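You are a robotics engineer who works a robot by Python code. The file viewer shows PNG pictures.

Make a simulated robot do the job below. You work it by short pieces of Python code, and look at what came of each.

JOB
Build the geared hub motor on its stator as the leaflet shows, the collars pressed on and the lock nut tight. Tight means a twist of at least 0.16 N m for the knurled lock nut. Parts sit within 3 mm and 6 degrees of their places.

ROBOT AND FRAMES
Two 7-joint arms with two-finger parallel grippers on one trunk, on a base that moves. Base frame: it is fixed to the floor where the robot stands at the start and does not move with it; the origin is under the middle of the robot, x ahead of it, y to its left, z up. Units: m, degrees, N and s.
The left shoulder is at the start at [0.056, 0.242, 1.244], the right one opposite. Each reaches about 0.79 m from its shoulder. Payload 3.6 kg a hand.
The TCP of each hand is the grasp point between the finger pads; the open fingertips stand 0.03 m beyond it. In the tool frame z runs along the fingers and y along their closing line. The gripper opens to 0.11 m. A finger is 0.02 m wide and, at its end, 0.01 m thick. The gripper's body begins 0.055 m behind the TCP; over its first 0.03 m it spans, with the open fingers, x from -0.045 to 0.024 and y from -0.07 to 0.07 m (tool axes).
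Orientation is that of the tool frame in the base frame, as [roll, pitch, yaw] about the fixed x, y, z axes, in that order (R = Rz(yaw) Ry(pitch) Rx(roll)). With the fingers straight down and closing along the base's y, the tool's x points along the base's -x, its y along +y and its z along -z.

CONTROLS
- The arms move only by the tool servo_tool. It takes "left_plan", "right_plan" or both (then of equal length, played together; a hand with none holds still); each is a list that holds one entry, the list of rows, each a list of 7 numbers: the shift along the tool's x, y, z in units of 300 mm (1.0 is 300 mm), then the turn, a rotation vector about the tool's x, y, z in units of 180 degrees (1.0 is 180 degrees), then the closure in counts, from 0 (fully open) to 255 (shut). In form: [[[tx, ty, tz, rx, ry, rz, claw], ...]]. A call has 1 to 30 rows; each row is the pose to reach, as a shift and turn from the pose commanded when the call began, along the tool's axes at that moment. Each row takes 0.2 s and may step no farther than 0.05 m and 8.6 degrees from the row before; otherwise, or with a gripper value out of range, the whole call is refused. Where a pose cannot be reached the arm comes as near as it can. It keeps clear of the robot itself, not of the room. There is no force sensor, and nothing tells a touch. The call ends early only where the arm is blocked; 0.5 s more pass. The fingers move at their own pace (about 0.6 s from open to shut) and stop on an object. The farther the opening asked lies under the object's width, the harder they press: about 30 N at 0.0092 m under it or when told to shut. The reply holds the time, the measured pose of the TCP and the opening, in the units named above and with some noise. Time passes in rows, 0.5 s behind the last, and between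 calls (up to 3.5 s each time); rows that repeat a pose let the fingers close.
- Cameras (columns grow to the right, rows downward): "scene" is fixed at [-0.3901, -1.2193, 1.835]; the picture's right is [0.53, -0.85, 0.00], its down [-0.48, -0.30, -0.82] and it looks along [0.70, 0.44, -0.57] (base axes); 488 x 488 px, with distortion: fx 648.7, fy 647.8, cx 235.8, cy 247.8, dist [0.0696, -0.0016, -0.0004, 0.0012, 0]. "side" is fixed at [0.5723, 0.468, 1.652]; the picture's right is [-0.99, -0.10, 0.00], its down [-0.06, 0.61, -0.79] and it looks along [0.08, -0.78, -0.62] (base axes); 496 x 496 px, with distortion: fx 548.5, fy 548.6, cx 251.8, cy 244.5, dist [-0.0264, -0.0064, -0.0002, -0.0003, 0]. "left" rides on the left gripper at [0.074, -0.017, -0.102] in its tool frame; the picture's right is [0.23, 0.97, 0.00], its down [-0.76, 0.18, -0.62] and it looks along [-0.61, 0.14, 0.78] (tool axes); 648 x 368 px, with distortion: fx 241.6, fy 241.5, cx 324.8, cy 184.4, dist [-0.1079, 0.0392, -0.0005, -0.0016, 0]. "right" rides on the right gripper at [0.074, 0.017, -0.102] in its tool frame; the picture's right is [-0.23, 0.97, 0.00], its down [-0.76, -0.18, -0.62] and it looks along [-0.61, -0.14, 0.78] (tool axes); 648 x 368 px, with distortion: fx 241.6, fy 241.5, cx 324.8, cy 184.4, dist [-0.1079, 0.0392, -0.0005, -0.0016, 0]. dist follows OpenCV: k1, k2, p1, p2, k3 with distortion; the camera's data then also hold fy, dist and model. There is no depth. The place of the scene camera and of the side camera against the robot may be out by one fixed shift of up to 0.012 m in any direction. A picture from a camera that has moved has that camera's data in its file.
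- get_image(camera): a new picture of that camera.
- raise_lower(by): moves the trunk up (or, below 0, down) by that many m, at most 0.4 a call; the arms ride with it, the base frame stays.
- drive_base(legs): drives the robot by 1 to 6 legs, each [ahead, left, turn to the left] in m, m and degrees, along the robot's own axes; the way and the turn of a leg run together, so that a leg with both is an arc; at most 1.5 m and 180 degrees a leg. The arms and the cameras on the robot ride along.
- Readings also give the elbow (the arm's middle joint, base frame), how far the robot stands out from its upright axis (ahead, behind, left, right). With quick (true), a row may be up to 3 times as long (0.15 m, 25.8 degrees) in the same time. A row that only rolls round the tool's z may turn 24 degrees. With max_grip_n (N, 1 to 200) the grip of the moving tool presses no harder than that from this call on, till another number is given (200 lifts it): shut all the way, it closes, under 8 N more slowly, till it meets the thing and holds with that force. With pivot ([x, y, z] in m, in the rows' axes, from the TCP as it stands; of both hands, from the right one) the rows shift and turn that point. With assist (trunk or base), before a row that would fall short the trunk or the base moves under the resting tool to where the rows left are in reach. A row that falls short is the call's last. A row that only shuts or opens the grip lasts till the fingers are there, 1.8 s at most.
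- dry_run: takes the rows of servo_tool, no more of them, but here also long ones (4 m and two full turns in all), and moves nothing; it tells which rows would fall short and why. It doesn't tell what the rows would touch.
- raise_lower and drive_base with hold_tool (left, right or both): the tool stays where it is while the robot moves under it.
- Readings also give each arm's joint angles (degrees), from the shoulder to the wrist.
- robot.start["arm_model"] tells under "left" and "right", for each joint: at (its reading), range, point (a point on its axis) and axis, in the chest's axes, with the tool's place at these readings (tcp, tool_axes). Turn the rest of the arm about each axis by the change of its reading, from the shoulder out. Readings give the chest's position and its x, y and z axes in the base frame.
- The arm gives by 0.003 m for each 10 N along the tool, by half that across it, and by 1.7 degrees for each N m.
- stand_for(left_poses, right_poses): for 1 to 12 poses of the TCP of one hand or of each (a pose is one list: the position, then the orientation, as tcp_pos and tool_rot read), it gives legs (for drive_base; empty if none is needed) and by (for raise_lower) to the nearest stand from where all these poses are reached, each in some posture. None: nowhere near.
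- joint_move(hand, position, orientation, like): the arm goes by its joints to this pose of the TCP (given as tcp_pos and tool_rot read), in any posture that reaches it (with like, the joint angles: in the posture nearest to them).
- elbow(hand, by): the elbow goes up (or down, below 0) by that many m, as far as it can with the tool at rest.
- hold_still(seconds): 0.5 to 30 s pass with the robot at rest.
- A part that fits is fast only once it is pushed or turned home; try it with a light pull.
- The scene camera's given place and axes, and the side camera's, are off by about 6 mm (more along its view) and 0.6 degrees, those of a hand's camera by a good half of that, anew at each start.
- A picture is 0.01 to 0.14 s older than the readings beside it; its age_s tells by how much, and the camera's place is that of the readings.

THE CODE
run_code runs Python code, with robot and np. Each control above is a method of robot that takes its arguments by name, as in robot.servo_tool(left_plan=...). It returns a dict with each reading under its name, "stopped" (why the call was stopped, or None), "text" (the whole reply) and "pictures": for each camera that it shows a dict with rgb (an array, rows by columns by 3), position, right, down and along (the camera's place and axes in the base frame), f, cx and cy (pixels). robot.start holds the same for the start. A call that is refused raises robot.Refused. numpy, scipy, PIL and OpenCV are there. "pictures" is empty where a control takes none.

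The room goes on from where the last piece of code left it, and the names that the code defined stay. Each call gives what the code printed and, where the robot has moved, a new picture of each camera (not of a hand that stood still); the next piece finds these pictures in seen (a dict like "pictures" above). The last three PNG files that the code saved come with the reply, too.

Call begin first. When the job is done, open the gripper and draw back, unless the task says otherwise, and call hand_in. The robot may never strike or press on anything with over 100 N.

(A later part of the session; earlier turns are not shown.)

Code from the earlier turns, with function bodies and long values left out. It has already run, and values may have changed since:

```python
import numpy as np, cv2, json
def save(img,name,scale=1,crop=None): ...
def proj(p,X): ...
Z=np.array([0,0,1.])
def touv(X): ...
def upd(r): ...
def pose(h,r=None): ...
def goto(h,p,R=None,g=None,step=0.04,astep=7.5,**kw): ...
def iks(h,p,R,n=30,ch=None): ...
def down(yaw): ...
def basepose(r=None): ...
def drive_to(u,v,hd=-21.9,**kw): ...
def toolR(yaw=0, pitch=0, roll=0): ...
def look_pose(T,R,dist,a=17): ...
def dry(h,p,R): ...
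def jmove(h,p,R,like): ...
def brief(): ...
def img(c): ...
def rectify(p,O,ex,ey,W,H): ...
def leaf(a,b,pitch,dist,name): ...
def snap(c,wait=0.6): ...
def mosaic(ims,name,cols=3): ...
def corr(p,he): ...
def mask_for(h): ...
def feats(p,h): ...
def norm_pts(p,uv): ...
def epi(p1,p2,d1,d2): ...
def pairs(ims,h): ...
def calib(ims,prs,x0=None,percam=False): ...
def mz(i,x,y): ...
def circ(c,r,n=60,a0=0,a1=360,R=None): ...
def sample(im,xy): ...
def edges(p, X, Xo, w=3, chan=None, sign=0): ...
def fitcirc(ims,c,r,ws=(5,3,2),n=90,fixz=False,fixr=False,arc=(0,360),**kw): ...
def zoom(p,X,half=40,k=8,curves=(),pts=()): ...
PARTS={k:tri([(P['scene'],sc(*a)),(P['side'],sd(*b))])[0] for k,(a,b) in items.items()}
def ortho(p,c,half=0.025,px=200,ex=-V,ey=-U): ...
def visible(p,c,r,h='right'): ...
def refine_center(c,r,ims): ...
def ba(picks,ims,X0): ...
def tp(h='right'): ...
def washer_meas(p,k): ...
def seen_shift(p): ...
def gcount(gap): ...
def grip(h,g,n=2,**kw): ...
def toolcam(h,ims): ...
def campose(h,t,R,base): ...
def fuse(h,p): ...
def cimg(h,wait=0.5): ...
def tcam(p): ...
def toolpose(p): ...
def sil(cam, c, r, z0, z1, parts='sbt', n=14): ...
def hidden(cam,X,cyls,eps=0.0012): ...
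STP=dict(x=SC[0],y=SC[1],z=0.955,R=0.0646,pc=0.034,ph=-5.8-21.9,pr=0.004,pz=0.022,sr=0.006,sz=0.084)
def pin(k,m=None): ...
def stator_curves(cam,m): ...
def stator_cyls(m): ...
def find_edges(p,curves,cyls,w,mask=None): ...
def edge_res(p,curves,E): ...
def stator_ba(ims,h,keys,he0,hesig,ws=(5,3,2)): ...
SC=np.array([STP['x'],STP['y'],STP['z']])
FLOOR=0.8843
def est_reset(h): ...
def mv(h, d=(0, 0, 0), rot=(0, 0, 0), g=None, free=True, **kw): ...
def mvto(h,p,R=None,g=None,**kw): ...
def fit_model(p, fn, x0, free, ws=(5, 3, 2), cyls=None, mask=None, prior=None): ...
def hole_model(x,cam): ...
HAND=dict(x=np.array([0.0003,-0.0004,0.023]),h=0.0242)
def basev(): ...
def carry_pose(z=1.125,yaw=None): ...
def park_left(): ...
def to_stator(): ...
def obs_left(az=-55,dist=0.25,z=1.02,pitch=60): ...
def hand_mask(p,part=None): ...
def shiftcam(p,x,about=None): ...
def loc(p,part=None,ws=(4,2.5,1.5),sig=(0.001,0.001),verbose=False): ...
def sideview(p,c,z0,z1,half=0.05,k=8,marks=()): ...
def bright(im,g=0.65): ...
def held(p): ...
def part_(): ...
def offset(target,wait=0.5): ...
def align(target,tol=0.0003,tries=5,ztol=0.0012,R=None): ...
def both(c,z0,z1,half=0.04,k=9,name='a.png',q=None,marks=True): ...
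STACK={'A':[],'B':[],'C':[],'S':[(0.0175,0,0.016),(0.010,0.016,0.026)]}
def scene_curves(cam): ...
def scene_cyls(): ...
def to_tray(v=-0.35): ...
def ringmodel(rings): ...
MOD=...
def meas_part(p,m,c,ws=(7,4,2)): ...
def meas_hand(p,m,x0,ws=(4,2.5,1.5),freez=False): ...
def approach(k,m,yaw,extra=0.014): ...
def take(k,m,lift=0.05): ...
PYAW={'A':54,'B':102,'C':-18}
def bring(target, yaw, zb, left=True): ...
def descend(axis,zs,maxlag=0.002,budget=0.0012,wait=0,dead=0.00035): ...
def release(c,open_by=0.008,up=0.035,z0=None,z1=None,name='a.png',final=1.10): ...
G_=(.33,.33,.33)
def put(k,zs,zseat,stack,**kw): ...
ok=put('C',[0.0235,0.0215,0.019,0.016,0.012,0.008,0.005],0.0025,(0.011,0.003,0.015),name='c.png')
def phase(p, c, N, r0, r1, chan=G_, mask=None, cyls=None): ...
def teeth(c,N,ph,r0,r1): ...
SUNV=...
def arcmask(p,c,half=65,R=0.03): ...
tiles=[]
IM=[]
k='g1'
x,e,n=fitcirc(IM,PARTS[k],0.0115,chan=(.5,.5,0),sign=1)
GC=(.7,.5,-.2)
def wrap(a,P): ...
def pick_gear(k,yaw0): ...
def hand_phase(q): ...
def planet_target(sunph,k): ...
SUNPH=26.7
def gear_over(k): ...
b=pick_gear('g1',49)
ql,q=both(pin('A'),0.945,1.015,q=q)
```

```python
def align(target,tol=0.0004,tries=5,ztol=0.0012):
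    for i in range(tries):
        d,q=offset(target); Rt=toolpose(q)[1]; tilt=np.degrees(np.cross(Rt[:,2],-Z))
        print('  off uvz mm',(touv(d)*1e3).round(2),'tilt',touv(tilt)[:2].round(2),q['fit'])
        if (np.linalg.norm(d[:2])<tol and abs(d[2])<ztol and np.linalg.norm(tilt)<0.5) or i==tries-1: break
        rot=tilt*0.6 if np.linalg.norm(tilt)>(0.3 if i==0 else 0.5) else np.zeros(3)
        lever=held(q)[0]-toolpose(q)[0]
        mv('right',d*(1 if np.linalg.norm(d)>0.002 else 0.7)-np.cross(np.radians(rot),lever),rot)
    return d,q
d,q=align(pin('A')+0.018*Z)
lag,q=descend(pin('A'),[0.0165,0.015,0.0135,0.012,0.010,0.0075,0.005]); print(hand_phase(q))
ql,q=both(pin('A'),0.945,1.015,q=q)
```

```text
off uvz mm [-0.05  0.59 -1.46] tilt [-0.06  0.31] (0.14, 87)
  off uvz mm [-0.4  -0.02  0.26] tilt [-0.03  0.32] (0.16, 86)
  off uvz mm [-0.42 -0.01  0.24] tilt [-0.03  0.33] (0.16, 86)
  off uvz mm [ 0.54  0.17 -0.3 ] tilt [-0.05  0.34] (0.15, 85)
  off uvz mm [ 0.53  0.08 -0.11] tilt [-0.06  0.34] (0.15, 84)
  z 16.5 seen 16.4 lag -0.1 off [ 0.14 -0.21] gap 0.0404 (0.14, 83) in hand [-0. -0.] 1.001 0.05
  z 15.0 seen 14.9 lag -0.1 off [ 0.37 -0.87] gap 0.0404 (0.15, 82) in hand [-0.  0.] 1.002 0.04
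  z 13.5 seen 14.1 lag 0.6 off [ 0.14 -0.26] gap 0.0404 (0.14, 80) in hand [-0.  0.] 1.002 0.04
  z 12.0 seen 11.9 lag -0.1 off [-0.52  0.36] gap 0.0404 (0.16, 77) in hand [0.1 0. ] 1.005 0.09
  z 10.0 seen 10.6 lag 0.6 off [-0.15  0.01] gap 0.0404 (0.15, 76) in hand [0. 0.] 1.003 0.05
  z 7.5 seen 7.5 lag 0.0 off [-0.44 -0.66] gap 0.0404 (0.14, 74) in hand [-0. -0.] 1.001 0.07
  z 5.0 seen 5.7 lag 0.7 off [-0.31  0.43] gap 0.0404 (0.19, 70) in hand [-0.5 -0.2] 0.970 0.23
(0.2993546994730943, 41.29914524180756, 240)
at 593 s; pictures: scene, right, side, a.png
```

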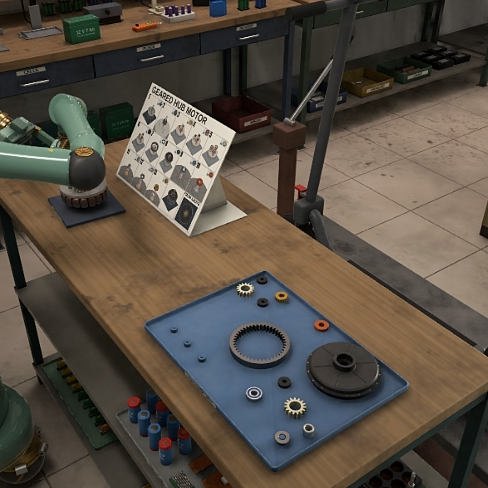

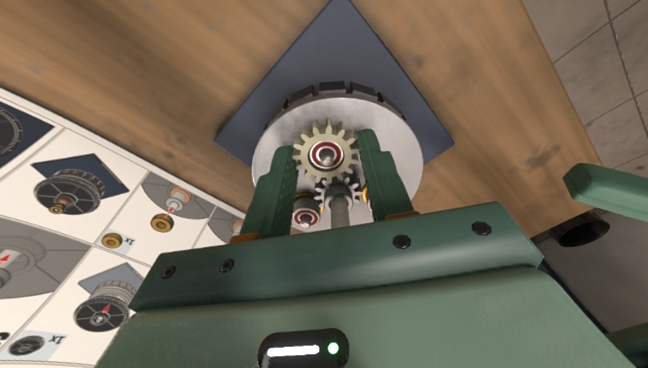

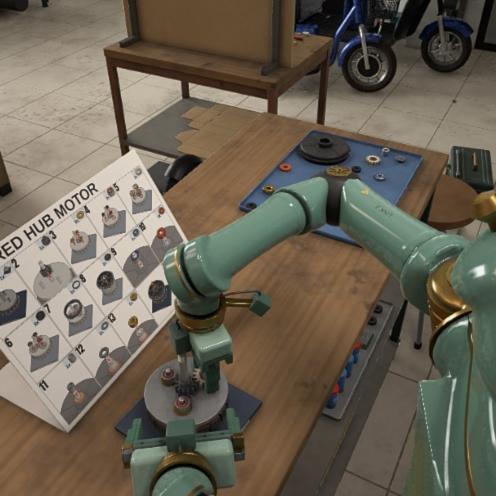

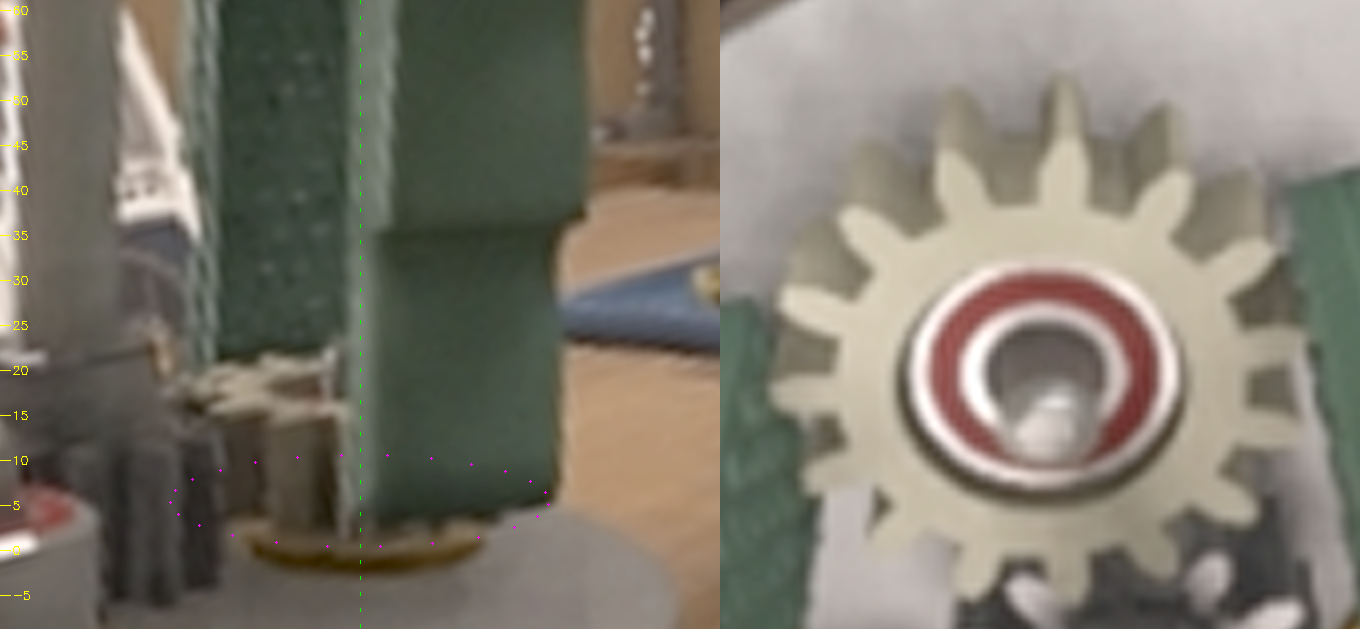

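```python
lag,q=descend(pin('A'),[0.003,0.0015,0.0005],maxlag=0.0012,budget=0)
q,ql=release(pin('A')); STACK['A'].append((0.021,0.003,0.015))
def survey(yaws,ks,z=1.085,back=0.03,name='b.png'):
    out=[];tiles=[]
    for yaw in yaws:
        R=toolR(yaw,0); goto('right',np.r_[SC[:2],z]-back*R[:,0],R,g=gcount(0.09)); est_reset('right'); q=loc(cimg('right')); out.append(q)
        c=SC+0.016*Z; ph=phase(q,c,12,0.0125,0.0145,mask=arcmask(q,c,75)); s_=f'yaw {yaw} dx {(q["dx"][:3]*1e3).round(1)} sun {ph[0]:.1f} ({ph[1]:.0f}) want {planet_target(ph[0],"A"):.1f}'
        for k in ks:
            c=pin(k)+0.0147*Z; pp=phase(q,c,15,0.0165,0.02,chan=(1,0,-1),cyls=[(SC,0.007,SC[2],SC[2]+0.085)]); s_+=f' | {k} {pp[0]:.1f} ({pp[1]:.0f})'
        print(s_); tiles.append(ortho(q,SC+0.015*Z,0.065,650))
    mosaic(tiles,name,len(tiles)); return out
SUNV=survey((54,0),'A')
```

```text
z 3.0 seen 3.0 lag 0.0 off [-0.31  0.29] gap 0.0404 (0.2, 68) in hand [ 1.1 -0.8] 0.926 0.26
  z 1.5 seen 3.0 lag 1.5 off [0.09 0.29] gap 0.0404 (0.14, 68) in hand [ 1.1 -0.5] 0.925 0.27
  held up
yaw 54 dx [0.7 0.1 0.4] sun 27.0 (49) want 24.0 | A 0.4 (15)
yaw 0 dx [-0.1  0.  -0.6] sun 27.5 (52) want 23.6 | A 0.3 (12)
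at 603 s; pictures: scene, right, side, a.png, b.png
```

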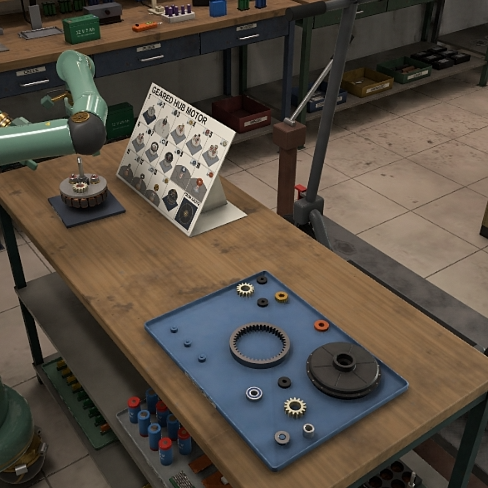

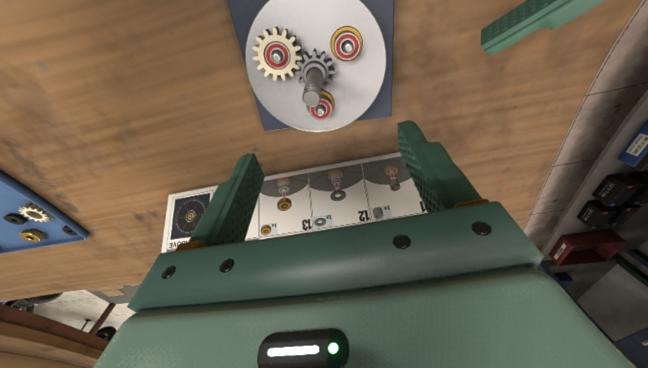

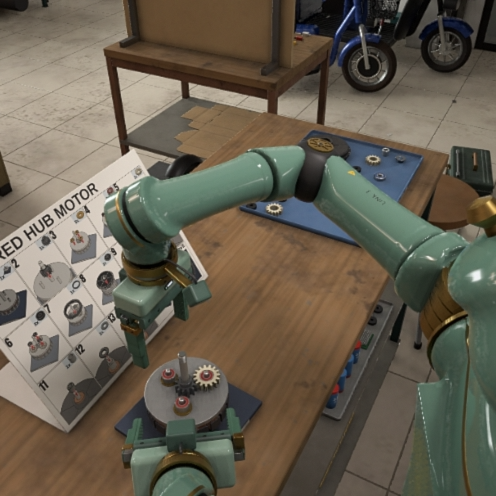

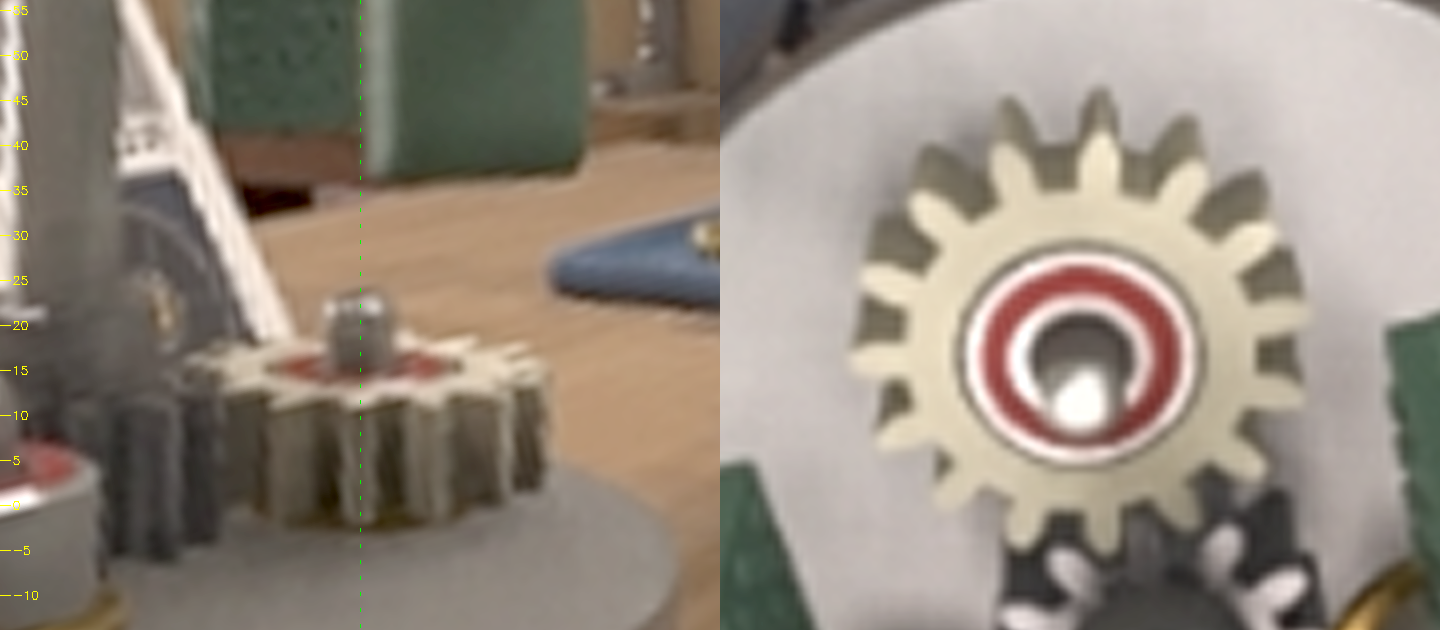

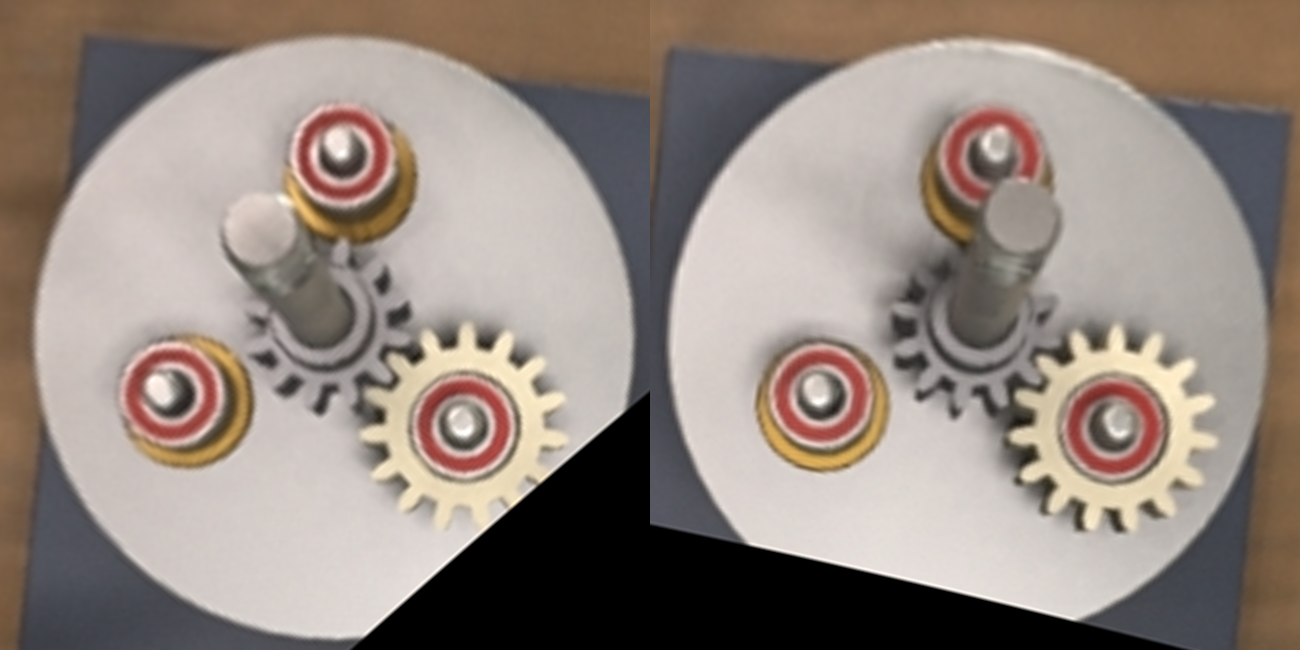

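```python
SUNPH=26.9
to_tray(-0.22)
b=pick_gear('g2',86); save(b,'b.png')
q=gear_over('B')
ql,q=both(pin('B'),0.945,1.015,q=q); brief()
```

```text
base uv [ 0.1933 -0.2268  0.    ] -1.9
phase (4.806051348265021, 73.25692190759405, 360) yaw 80.70605134826502
  part [ 0.817  -0.3386  0.8961] scale 0.997 fit 0.04 50 off [  0.6  -1.3 -28.9]
  part [ 0.8172 -0.3384  0.8961] scale 0.995 fit 0.05 50 off [ -0.8   0.6 -13.2]
  part [ 0.8177 -0.3399  0.8961] scale 1.004 fit 0.04 50 off [ 0.5  1.  -0.9]
  part [ 0.8185 -0.3387  0.8961] scale 0.997 fit 0.05 50 off [-0.3 -1.1  0.7]
  gap 0.0406 0.0406 in hand [ 0.6649 -0.4796 21.2069  1.0039] 0.07 50 free z [ 0.9676 -0.4109 20.7081] 0.06
yaw 99.91714307580631
base uv [0.1961 0.3141 0.    ] -2.0
  in hand now [ 0.6394 -0.4724 21.2069  1.006 ] 0.06 gap 0.0406
  tooth angle (23.399614871063324, 32.72166187789316, 244) want 0.017143075806302477 err 0.6175282047429782
  tooth angle (0.1485533763295157, 33.886403183531, 245) want 0.017143075806302477 err -0.13141030052321412
  off uvz mm [ -0.12  -0.95 -21.8 ] tilt [-0.24 -0.03] (0.1, 94)
  off uvz mm [ 0.41 -0.   -0.6 ] tilt [-0.26  0.  ] (0.12, 86)
  off uvz mm [-0.71 -0.23  0.5 ] tilt [-0.24  0.01] (0.14, 82)
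  off uvz mm [0.24 0.6  0.56] tilt [-0.23  0.01] (0.14, 84)
  off uvz mm [-0.03 -0.4   0.61] tilt [-0.3  -0.01] (0.11, 83)
(0.08927034688308781, 29.130143548866, 245)
left uvz [0.6146 0.3408 1.0303] rot [179.8, 59.7, 103.2] gap 0.1102 [73.8, 21.0, -78.6, 119.0, 62.6, -54.2, 40.0] elb [0.4126 0.7387 1.0722]
right uvz [0.6731 0.2711 1.0048] rot [-179.9, 0.2, -101.4] gap 0.0406 [83.7, 47.7, -71.8, 117.3, 129.0, -125.6, 31.2] elb [ 0.6297 -0.012   1.1423]
base [0.1961 0.3138 0.    ] -2.0 chest [0.2456 0.3308 1.195 ] t 644.1
at 644 s; pictures: scene, right, side, b.png, a.png
```

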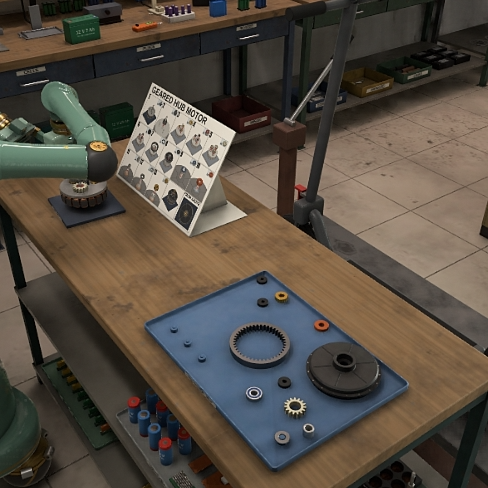

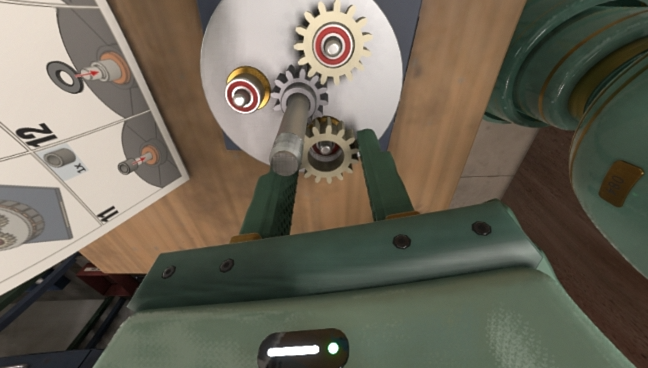

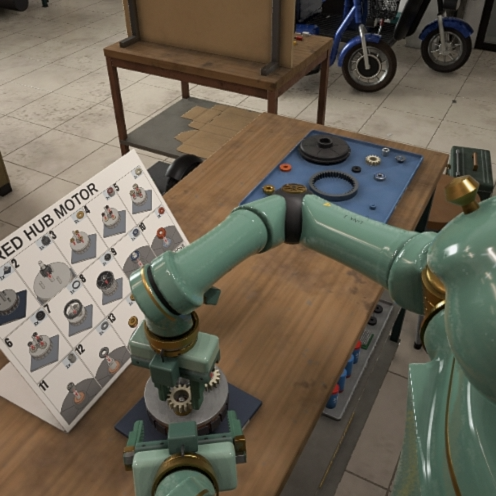

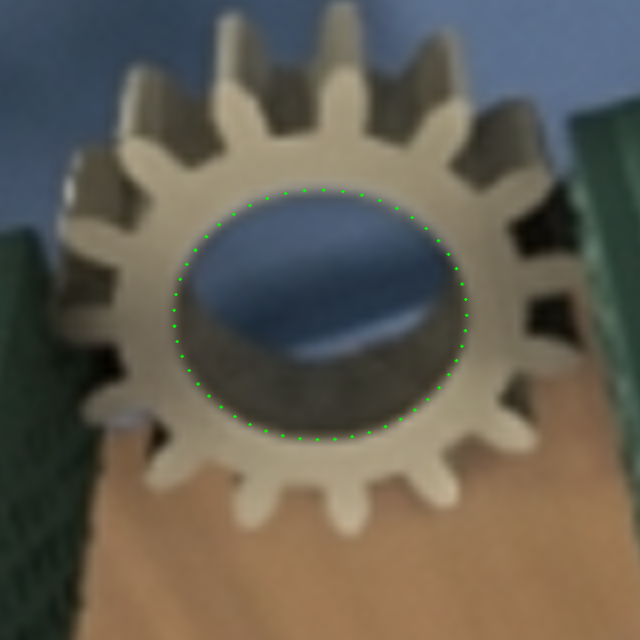

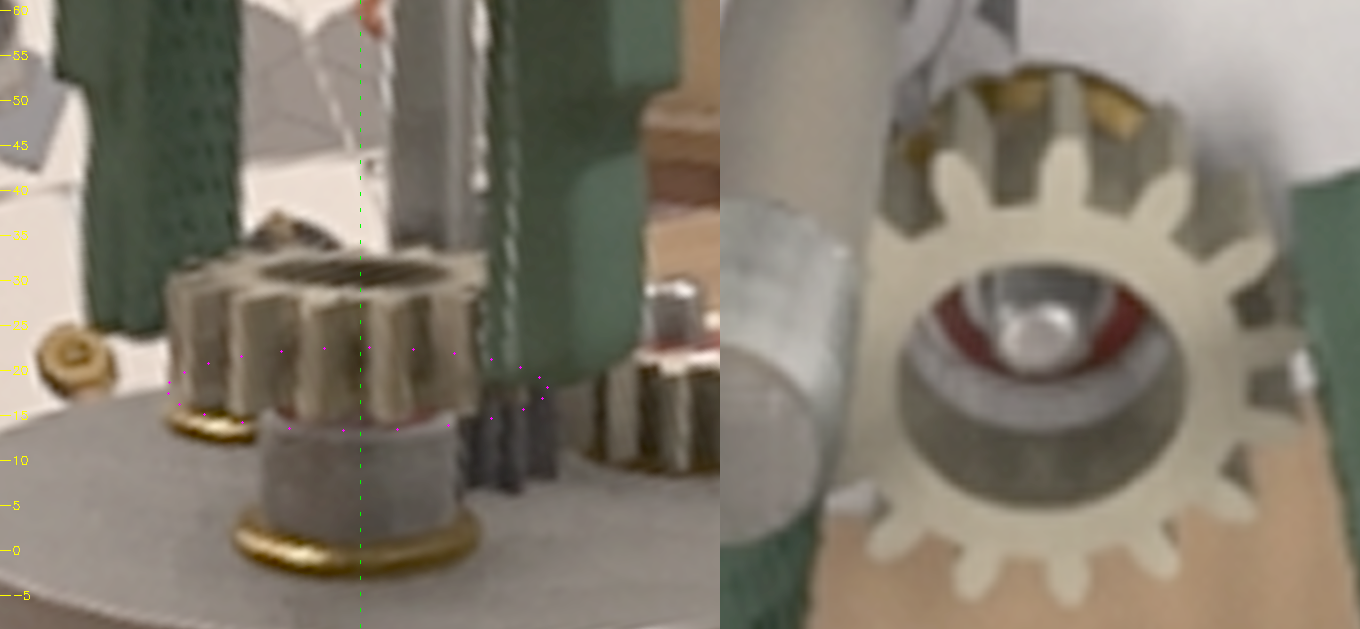

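```python
GZ=[0.0165,0.015,0.0135,0.012,0.010,0.0075,0.005]
ok=put('B',GZ,0.0028,(0.021,0.003,0.015),name='c.png')
if ok:
    SUNV=survey((54,),'AB',name='d.png')
    to_tray(-0.50)
    b=pick_gear('g3',20)
    q=gear_over('C')
    ql,q=both(pin('C'),0.945,1.015,q=q); brief()
```

```text
z 16.5 seen 16.8 lag 0.3 off [-0.67 -0.43] gap 0.0406 (0.15, 83) in hand [-0.1 -0. ] 1.003 0.06
  z 15.0 seen 15.2 lag 0.2 off [ 0.35 -0.36] gap 0.0406 (0.16, 83) in hand [-0.1  0. ] 1.002 0.06
  z 13.5 seen 14.2 lag 0.7 off [-0.31  0.39] gap 0.0406 (0.15, 82) in hand [-0.1 -0. ] 1.001 0.06
  z 12.0 seen 13.3 lag 1.3 off [0.28 0.58] gap 0.0406 (0.17, 80) in hand [-0.1 -0. ] 1.002 0.07
  z 10.0 seen 10.5 lag 0.5 off [0.03 0.41] gap 0.0406 (0.16, 76) in hand [-0.1  0. ] 1.002 0.04
  z 7.5 seen 8.0 lag 0.5 off [0.06 0.42] gap 0.0406 (0.14, 75) in hand [-0.1 -0. ] 1.002 0.06
  z 5.0 seen 5.2 lag 0.2 off [ 0.06 -0.43] gap 0.0406 (0.17, 74) in hand [-0.2 -0. ] 0.996 0.18
  z 3.3 seen 4.8 lag 1.5 off [-0.41 -0.58] gap 0.0406 (0.15, 73) in hand [-0.3 -0. ] 0.989 0.24
  held up
yaw 54 dx [-0.1 -0.   0.5] sun 26.7 (50) want 0.2 | A 0.5 (15) | B 0.6 (13)
base uv [ 0.1956 -0.4932  0.    ] -2.0
phase (5.263781156704366, 68.13255650860339, 360) yaw 9.163781156704374
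  part [ 0.6792 -0.6797  0.8961] scale 0.998 fit 0.05 50 off [  2.7  -1.4 -29.2]
  part [ 0.6796 -0.6797  0.8961] scale 1.005 fit 0.06 50 off [ -0.3  -0.3 -14.8]
  part [ 0.6791 -0.6792  0.8961] scale 0.999 fit 0.04 50 off [-0.7  1.1  1.2]
  part [ 0.679  -0.679   0.8961] scale 0.997 fit 0.04 50 off [-0.2  0.2  0.6]
  gap 0.0406 0.0406 in hand [ 0.7021 -0.456  21.2759  1.0003] 0.04 50 free z [ 0.7283 -0.4501 21.2326] 0.04
yaw -20.08285692419372
base uv [0.1895 0.3282 0.    ] -1.5
  in hand now [ 0.7671 -0.4221 21.2759  1.0035] 0.05 gap 0.0406
  tooth angle (0.417238201759791, 47.347283590322824, 245) want 0.017143075806274055 err -0.4000951259535164
  off uvz mm [ -0.41   0.51 -22.42] tilt [-0.16  0.06] (0.12, 88)
  off uvz mm [0.16 0.41 0.43] tilt [-0.09  0.05] (0.14, 82)
  off uvz mm [ 0.42 -0.16  1.02] tilt [-0.13  0.01] (0.18, 80)
  off uvz mm [ 0.61 -0.88 -1.09] tilt [-0.11  0.01] (0.14, 81)
  off uvz mm [-0.71 -0.37  0.52] tilt [-0.11  0.03] (0.17, 82)
(0.3421710518022814, 46.66425204748693, 245)
left uvz [0.6155 0.3415 1.0309] rot [179.6, 59.8, 103.0] gap 0.1102 [74.0, 17.5, -79.3, 115.5, 61.8, -53.8, 40.0] elb [0.4142 0.743  1.0745]
right uvz [0.7218 0.2352 1.0058] rot [179.8, 0.0, 138.1] gap 0.0406 [101.9, 55.9, -94.6, 108.7, 125.4, -106.4, 126.7] elb [ 0.6067 -0.0309  1.2072]
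base [0.1895 0.3279 0.    ] -1.5 chest [0.2375 0.3459 1.1966] t 697.0
at 697 s; pictures: scene, right, side, c.png, d.png, a.png
```

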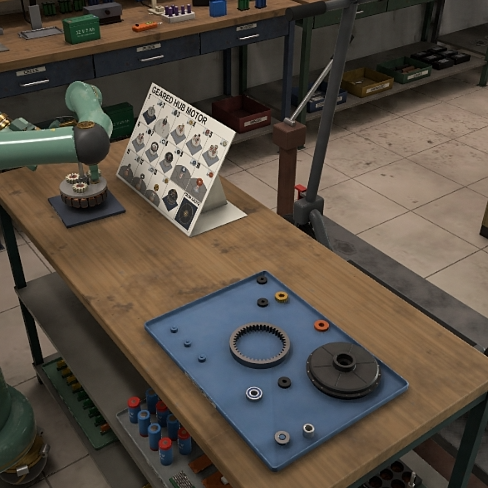

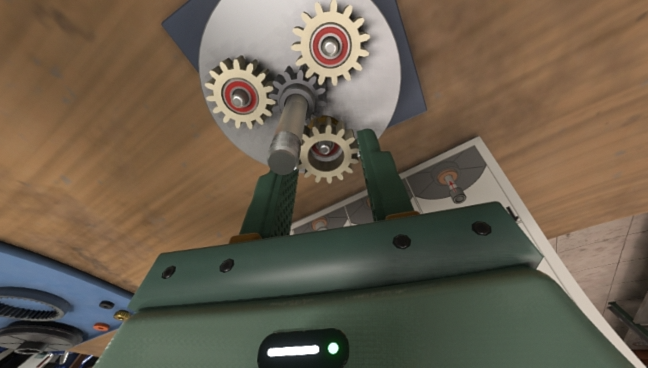

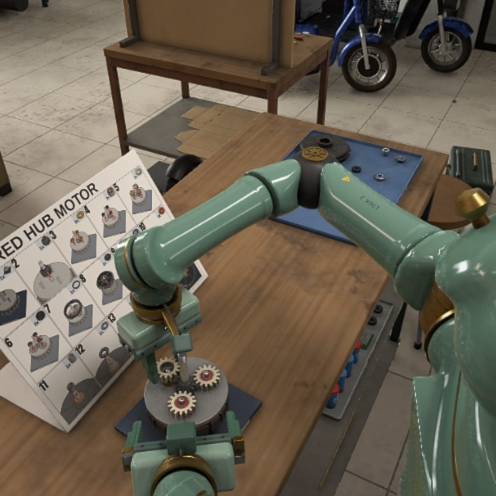

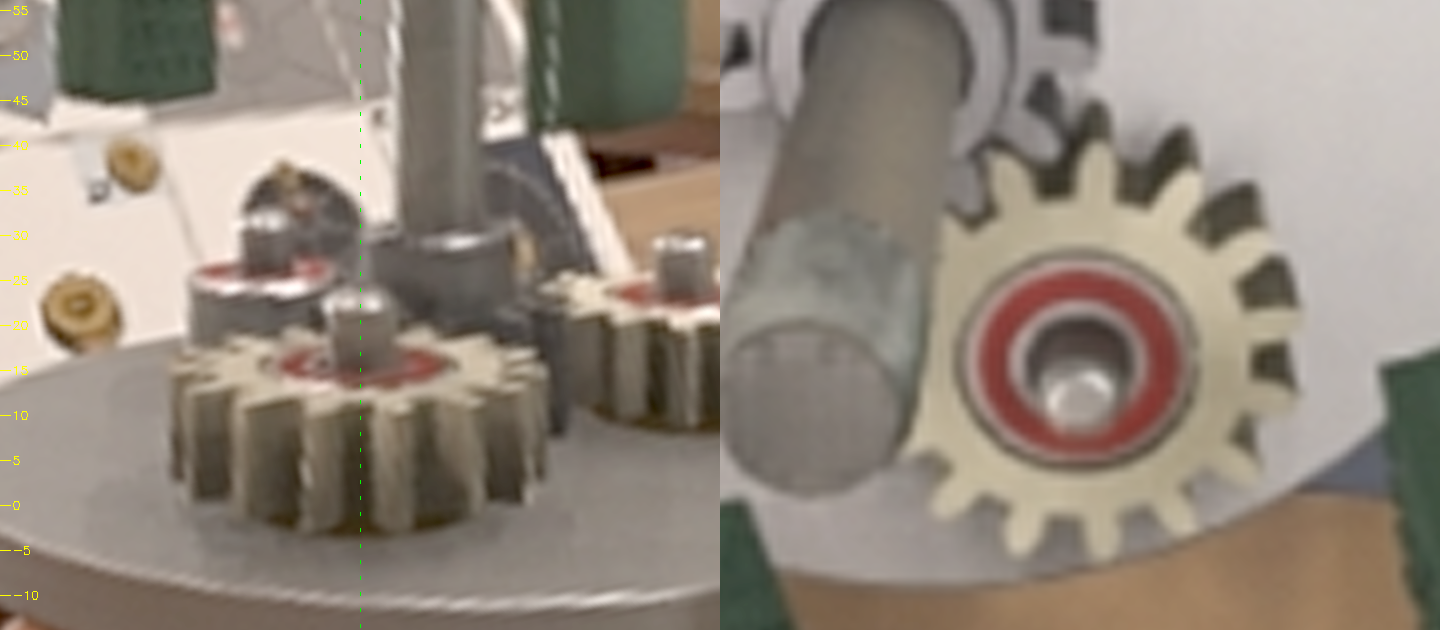

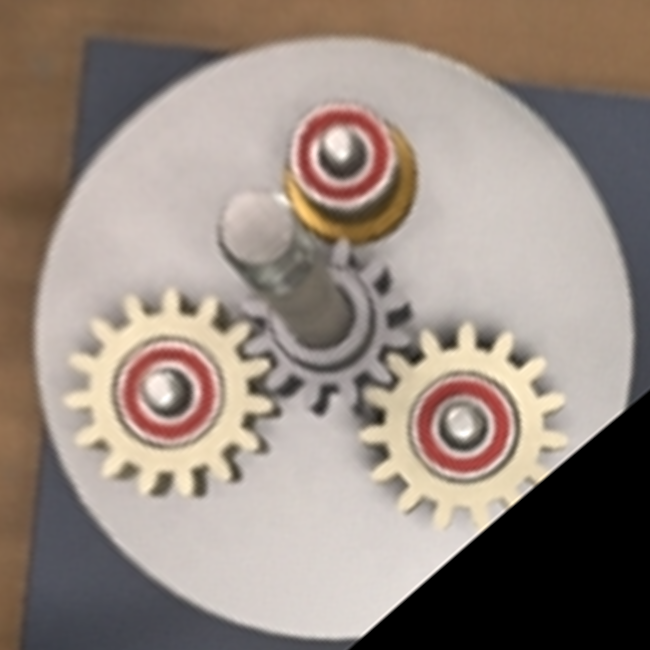

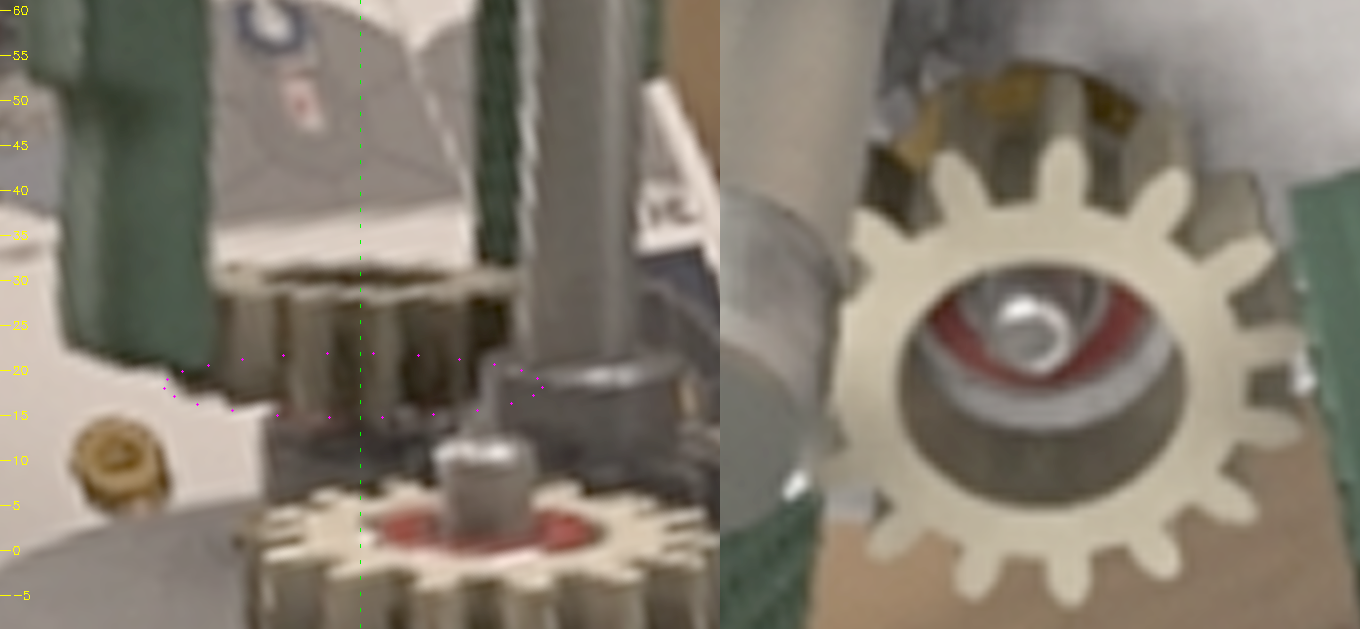

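```python
d,q=align(pin('C')+0.018*Z,tries=3)
ok=put('C',GZ,0.0022,(0.021,0.003,0.015),name='c.png')
if ok:
    SUNV=survey((-18,100),'ABC',back=0.01,name='d.png')
    to_tray(-0.45); IM=[]; k='c3'
    for yaw,pitch,z in ((-40,30,0.96),(-40,0,0.95),(0,0,0.95),(60,0,0.95)):
        R=toolR(yaw,pitch); r=goto('right',np.r_[PARTS[k][:2],z]+0.1*np.sin(np.radians(pitch))*toolR(yaw,0)[:,0],R,g=gcount(0.045)); IM.append(cimg('right'))
    mosaic([bright(zoom(p,PARTS[k],(35,30),10,[circ(np.r_[PARTS[k][:2],0.892],0.013,24),circ(np.r_[PARTS[k][:2],FLOOR],0.013,24)]),0.5) for p in IM],'b.png',2)
```

```text
off uvz mm [-0.7  -0.33 -0.51] tilt [-0.12  0.05] (0.16, 83)
  off uvz mm [ 0.68 -0.14  0.34] tilt [-0.11  0.01] (0.15, 78)
  off uvz mm [ 0.14 -0.18 -0.1 ] tilt [-0.11  0.03] (0.13, 79)
  z 16.5 seen 17.3 lag 0.8 off [ 0.73 -0.13] gap 0.0406 (0.14, 77) in hand [0. 0.] 0.999 0.05
  z 15.0 seen 15.1 lag 0.1 off [-0.32 -0.11] gap 0.0406 (0.14, 78) in hand [-0.  0.] 0.998 0.06
  z 13.5 seen 14.5 lag 1.0 off [-0.94 -0.14] gap 0.0406 (0.12, 77) in hand [0. 0.] 0.998 0.05
  z 12.0 seen 12.2 lag 0.2 off [-0.32  0.37] gap 0.0406 (0.15, 75) in hand [0. 0.] 0.998 0.04
  z 10.0 seen 9.6 lag -0.4 off [-0.15 -0.28] gap 0.0406 (0.13, 74) in hand [0. 0.] 0.998 0.05
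  z 7.5 seen 6.5 lag -1.0 off [ 0.19 -0.31] gap 0.0406 (0.14, 70) in hand [-0. -0.] 0.998 0.10
  z 5.0 seen 4.9 lag -0.1 off [-0.3  -0.18] gap 0.0406 (0.15, 68) in hand [-0. -0.] 1.001 0.12
  z 2.7 seen 3.3 lag 0.6 off [-0.18  0.09] gap 0.0406 (0.14, 68) in hand [-0.1 -0. ] 1.016 0.09
  z 1.2 seen 3.3 lag 2.1 off [-0.07 -0.1 ] gap 0.0406 (0.15, 69) in hand [-0.1 -0. ] 1.017 0.10
  held up
yaw -18 dx [-0.4  0.5  0.2] sun 27.2 (40) want 23.8 | A 0.4 (11) | B 0.7 (15) | C 0.3 (9)
yaw 100 dx [-0.7  0.3 -0.2] sun 26.6 (47) want 0.3 | A 0.6 (13) | B 0.4 (9) | C 0.1 (11)
base uv [ 0.1889 -0.4394  0.    ] -1.5
at 737 s; pictures: scene, right, left, side, c.png, d.png, b.png
```

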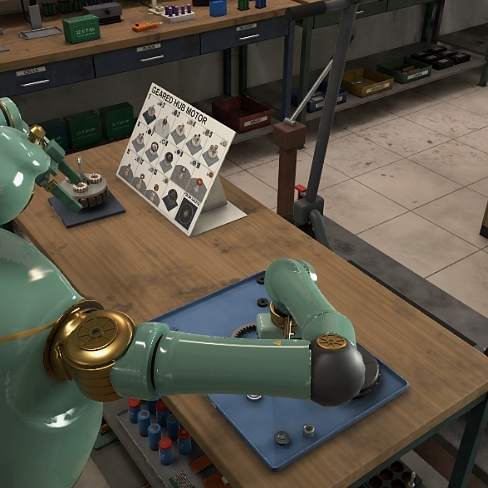

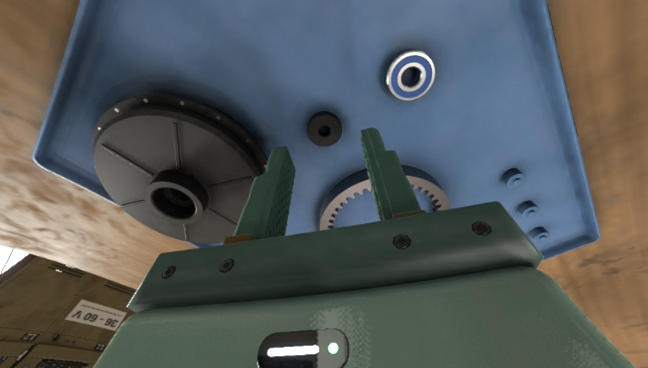

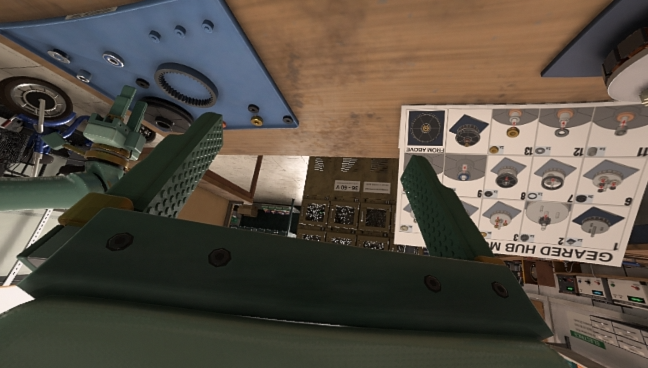

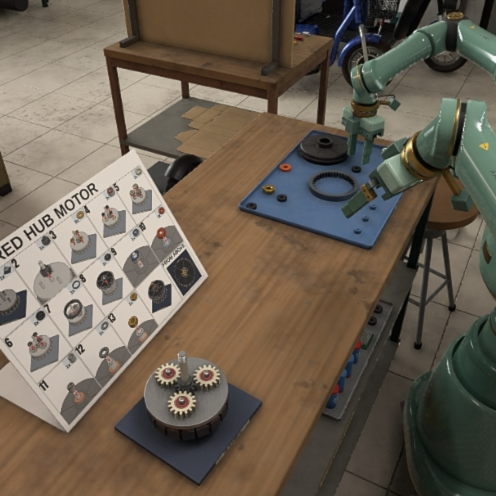

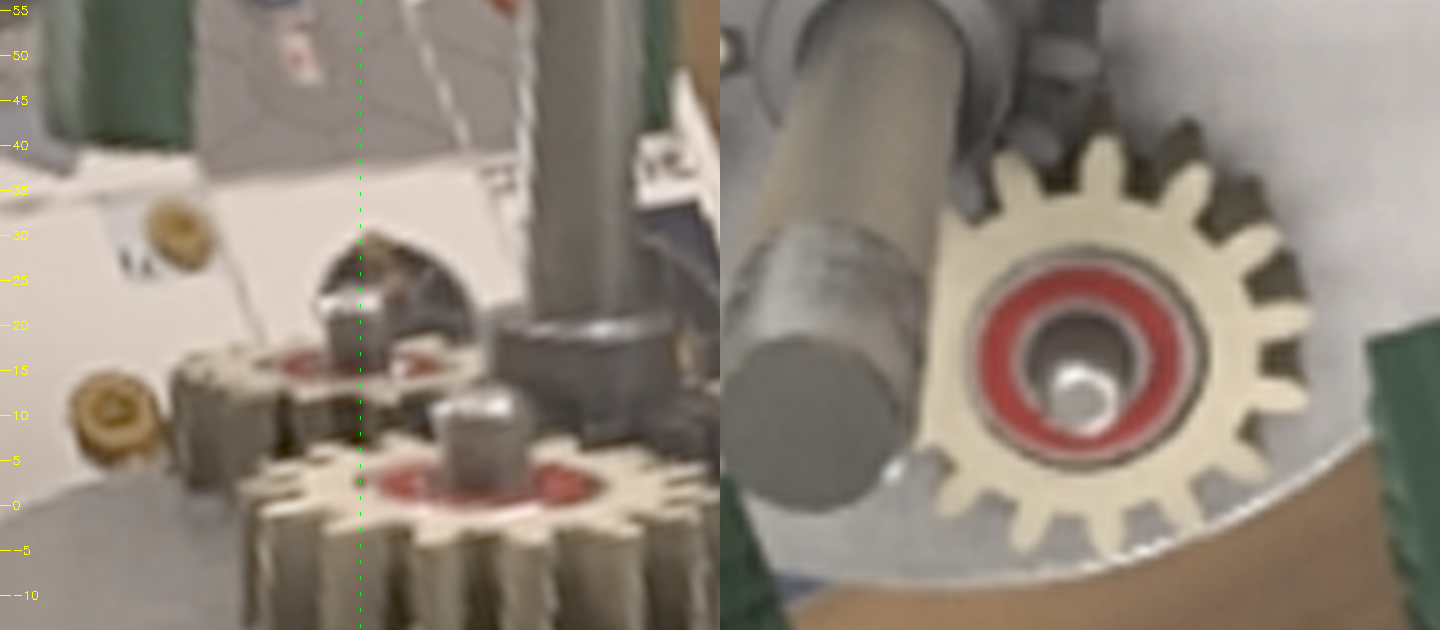

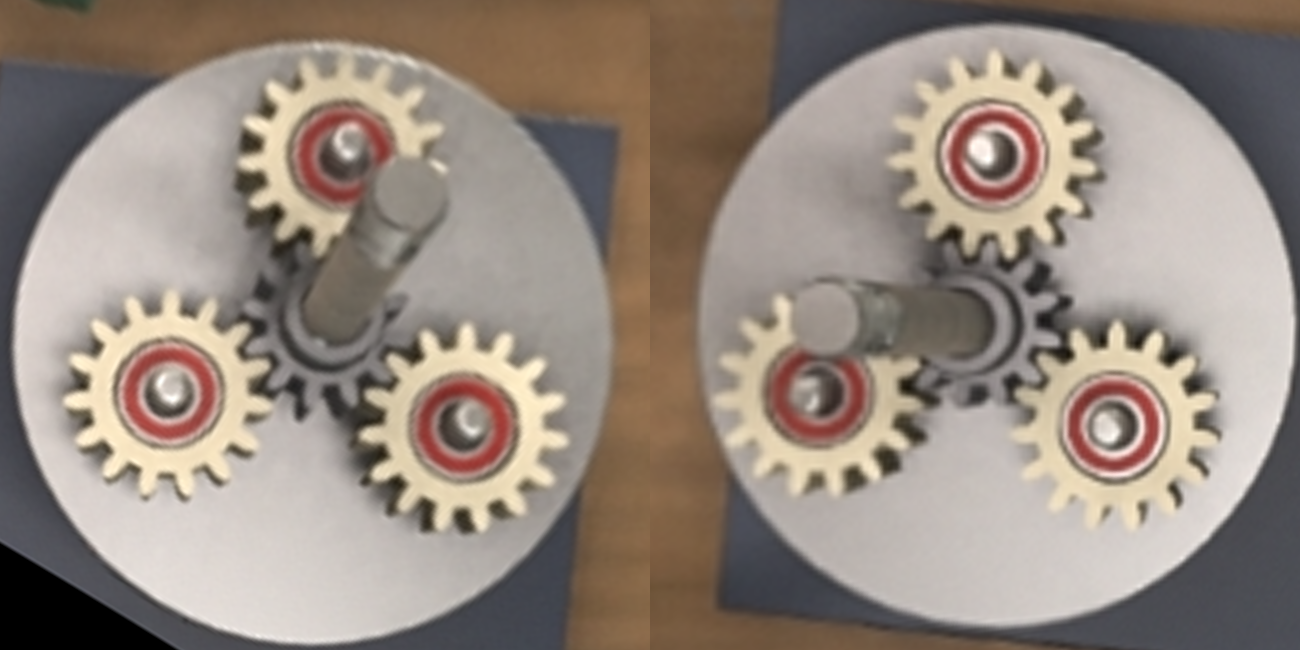

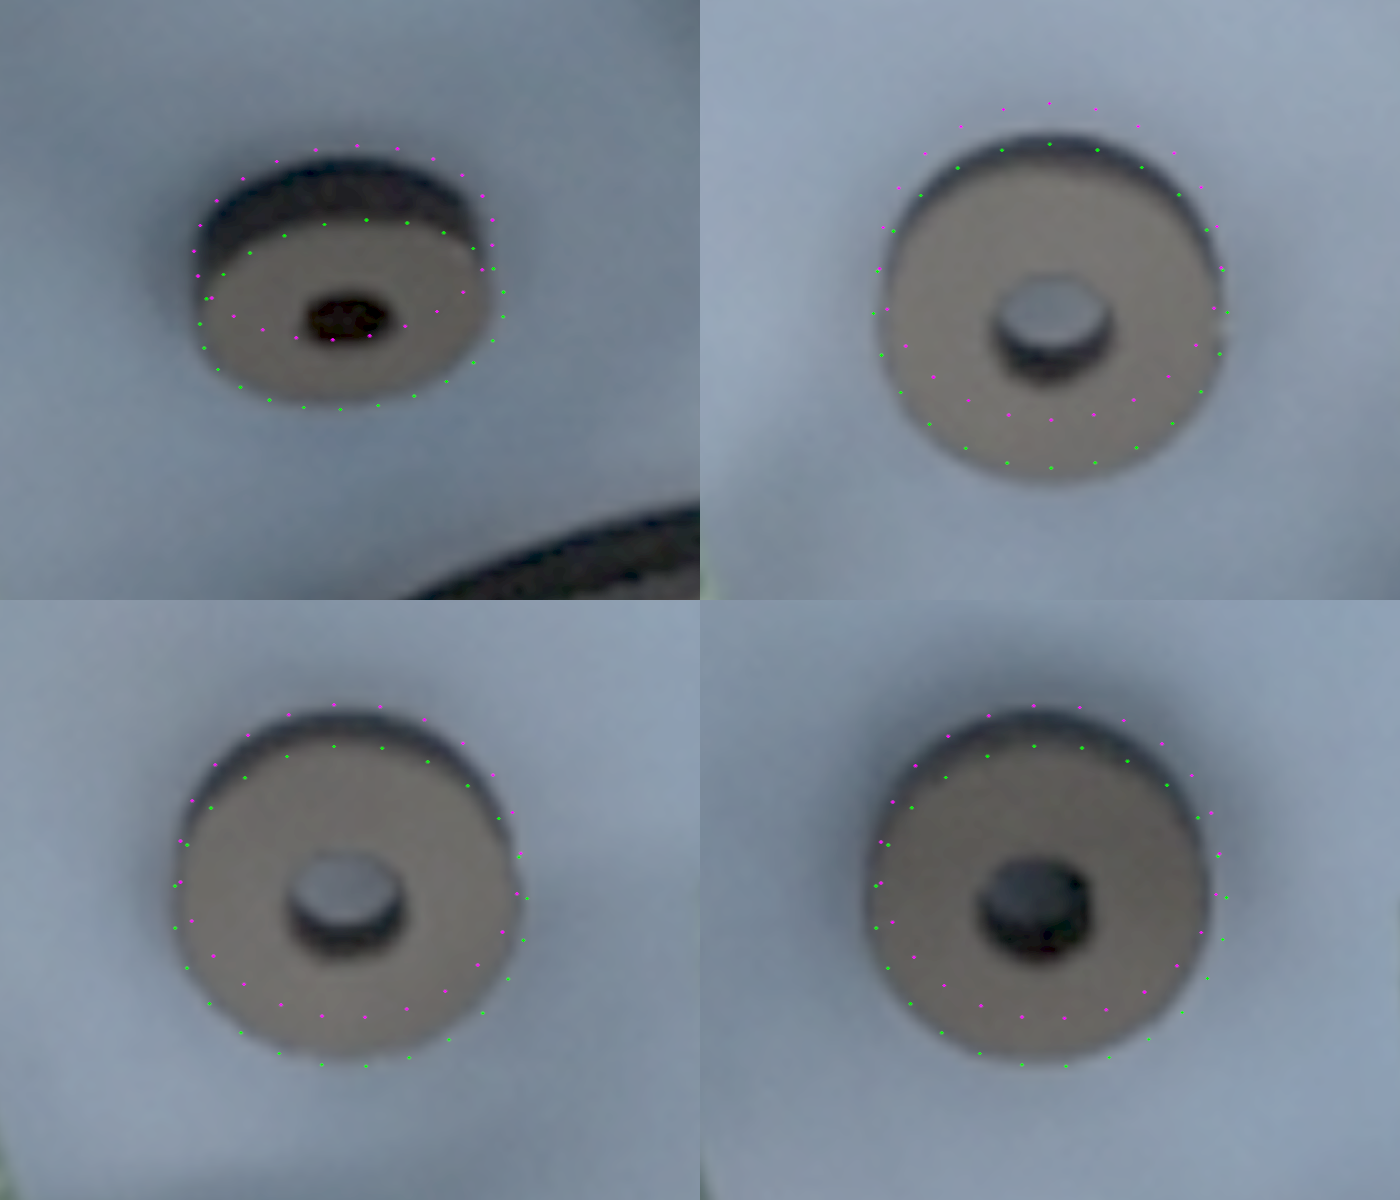

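```python
DK=dict(chan=(0.1,0.3,0.6),sign=1)
MOD['c']=dict(fn=ringmodel([(0.0129,0,DK,(100,260)),(0.0129,0.0068,DK,(-80,80))]),r=0.013,h=0.007,top=0.8913,tz=0.0245,N=30)
for p in IM: x,e,n=meas_part(p,MOD['c'],PARTS['c3']); print(touv(x[:3]),x[3],e,n)
p,x=approach('c3',MOD['c'],0); b=take('c3',MOD['c']); save(bright(b,0.5),'b.png')
bring(pin('A'),PYAW['A'],0.04)
d,q=align(pin('A')+0.026*Z,tol=0.0003)
ql,q=both(pin('A'),0.945,1.015,q=q); brief()
```

```text
[ 0.7052 -0.6168  0.8913] 1.0002037079027772 0.0768897738783729 50
[ 0.7064 -0.6174  0.8913] 1.00935097220516 0.048899538931341344 50
[ 0.7052 -0.6162  0.8913] 1.0051370587512003 0.06618044626114099 50
[ 0.706  -0.6163  0.8913] 1.0097851000538578 0.06736271068200933 50
  part [ 0.7058 -0.6176  0.8913] scale 1.013 fit 0.05 50 off [ -0.1  -2.  -29.2]
  part [ 0.7052 -0.6162  0.8913] scale 1.012 fit 0.1 50 off [ -0.4   0.3 -13.7]
  part [ 0.7058 -0.6166  0.8913] scale 1.009 fit 0.07 50 off [ 0.   0.1 -0.8]
  gap 0.0242 0.0242 in hand [-0.1029 -0.4042 24.999   0.9958] 0.08 31 free z [-0.408  -0.47   25.5281] 0.08
base uv [0.202  0.3239 0.    ] -2.2
  in hand now [-0.3106 -0.3471 24.999   1.0123] 0.11 gap 0.0242
  off uvz mm [ -0.51  -1.13 -12.43] tilt [-0.12  0.39] (0.21, 113)
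  off uvz mm [ 0.69 -0.4  -0.78] tilt [-0.08  0.34] (0.2, 102)
  off uvz mm [-0.71  0.15 -0.15] tilt [ 0.36 -0.01] (0.21, 99)
  off uvz mm [-0.34 -0.49  0.26] tilt [0.39 0.08] (0.22, 100)
  off uvz mm [-0.36 -0.48  0.27] tilt [0.39 0.08] (0.21, 100)
left uvz [0.614  0.3398 1.032 ] rot [-179.8, 60.1, 103.0] gap 0.1102 [72.9, 19.3, -79.0, 118.4, 61.1, -54.3, 40.9] elb [0.4185 0.7424 1.0723]
right uvz [0.6676 0.2125 1.0127] rot [-179.7, -0.3, -147.8] gap 0.0243 [108.6, 61.8, -101.4, 124.4, 125.5, -103.8, 60.5] elb [ 0.5991 -0.0665  1.2202]
base [0.202  0.3236 0.    ] -2.2 chest [0.2471 0.3409 1.199 ] t 763.8
at 764 s; pictures: scene, right, left, side, b.png, a.png
```

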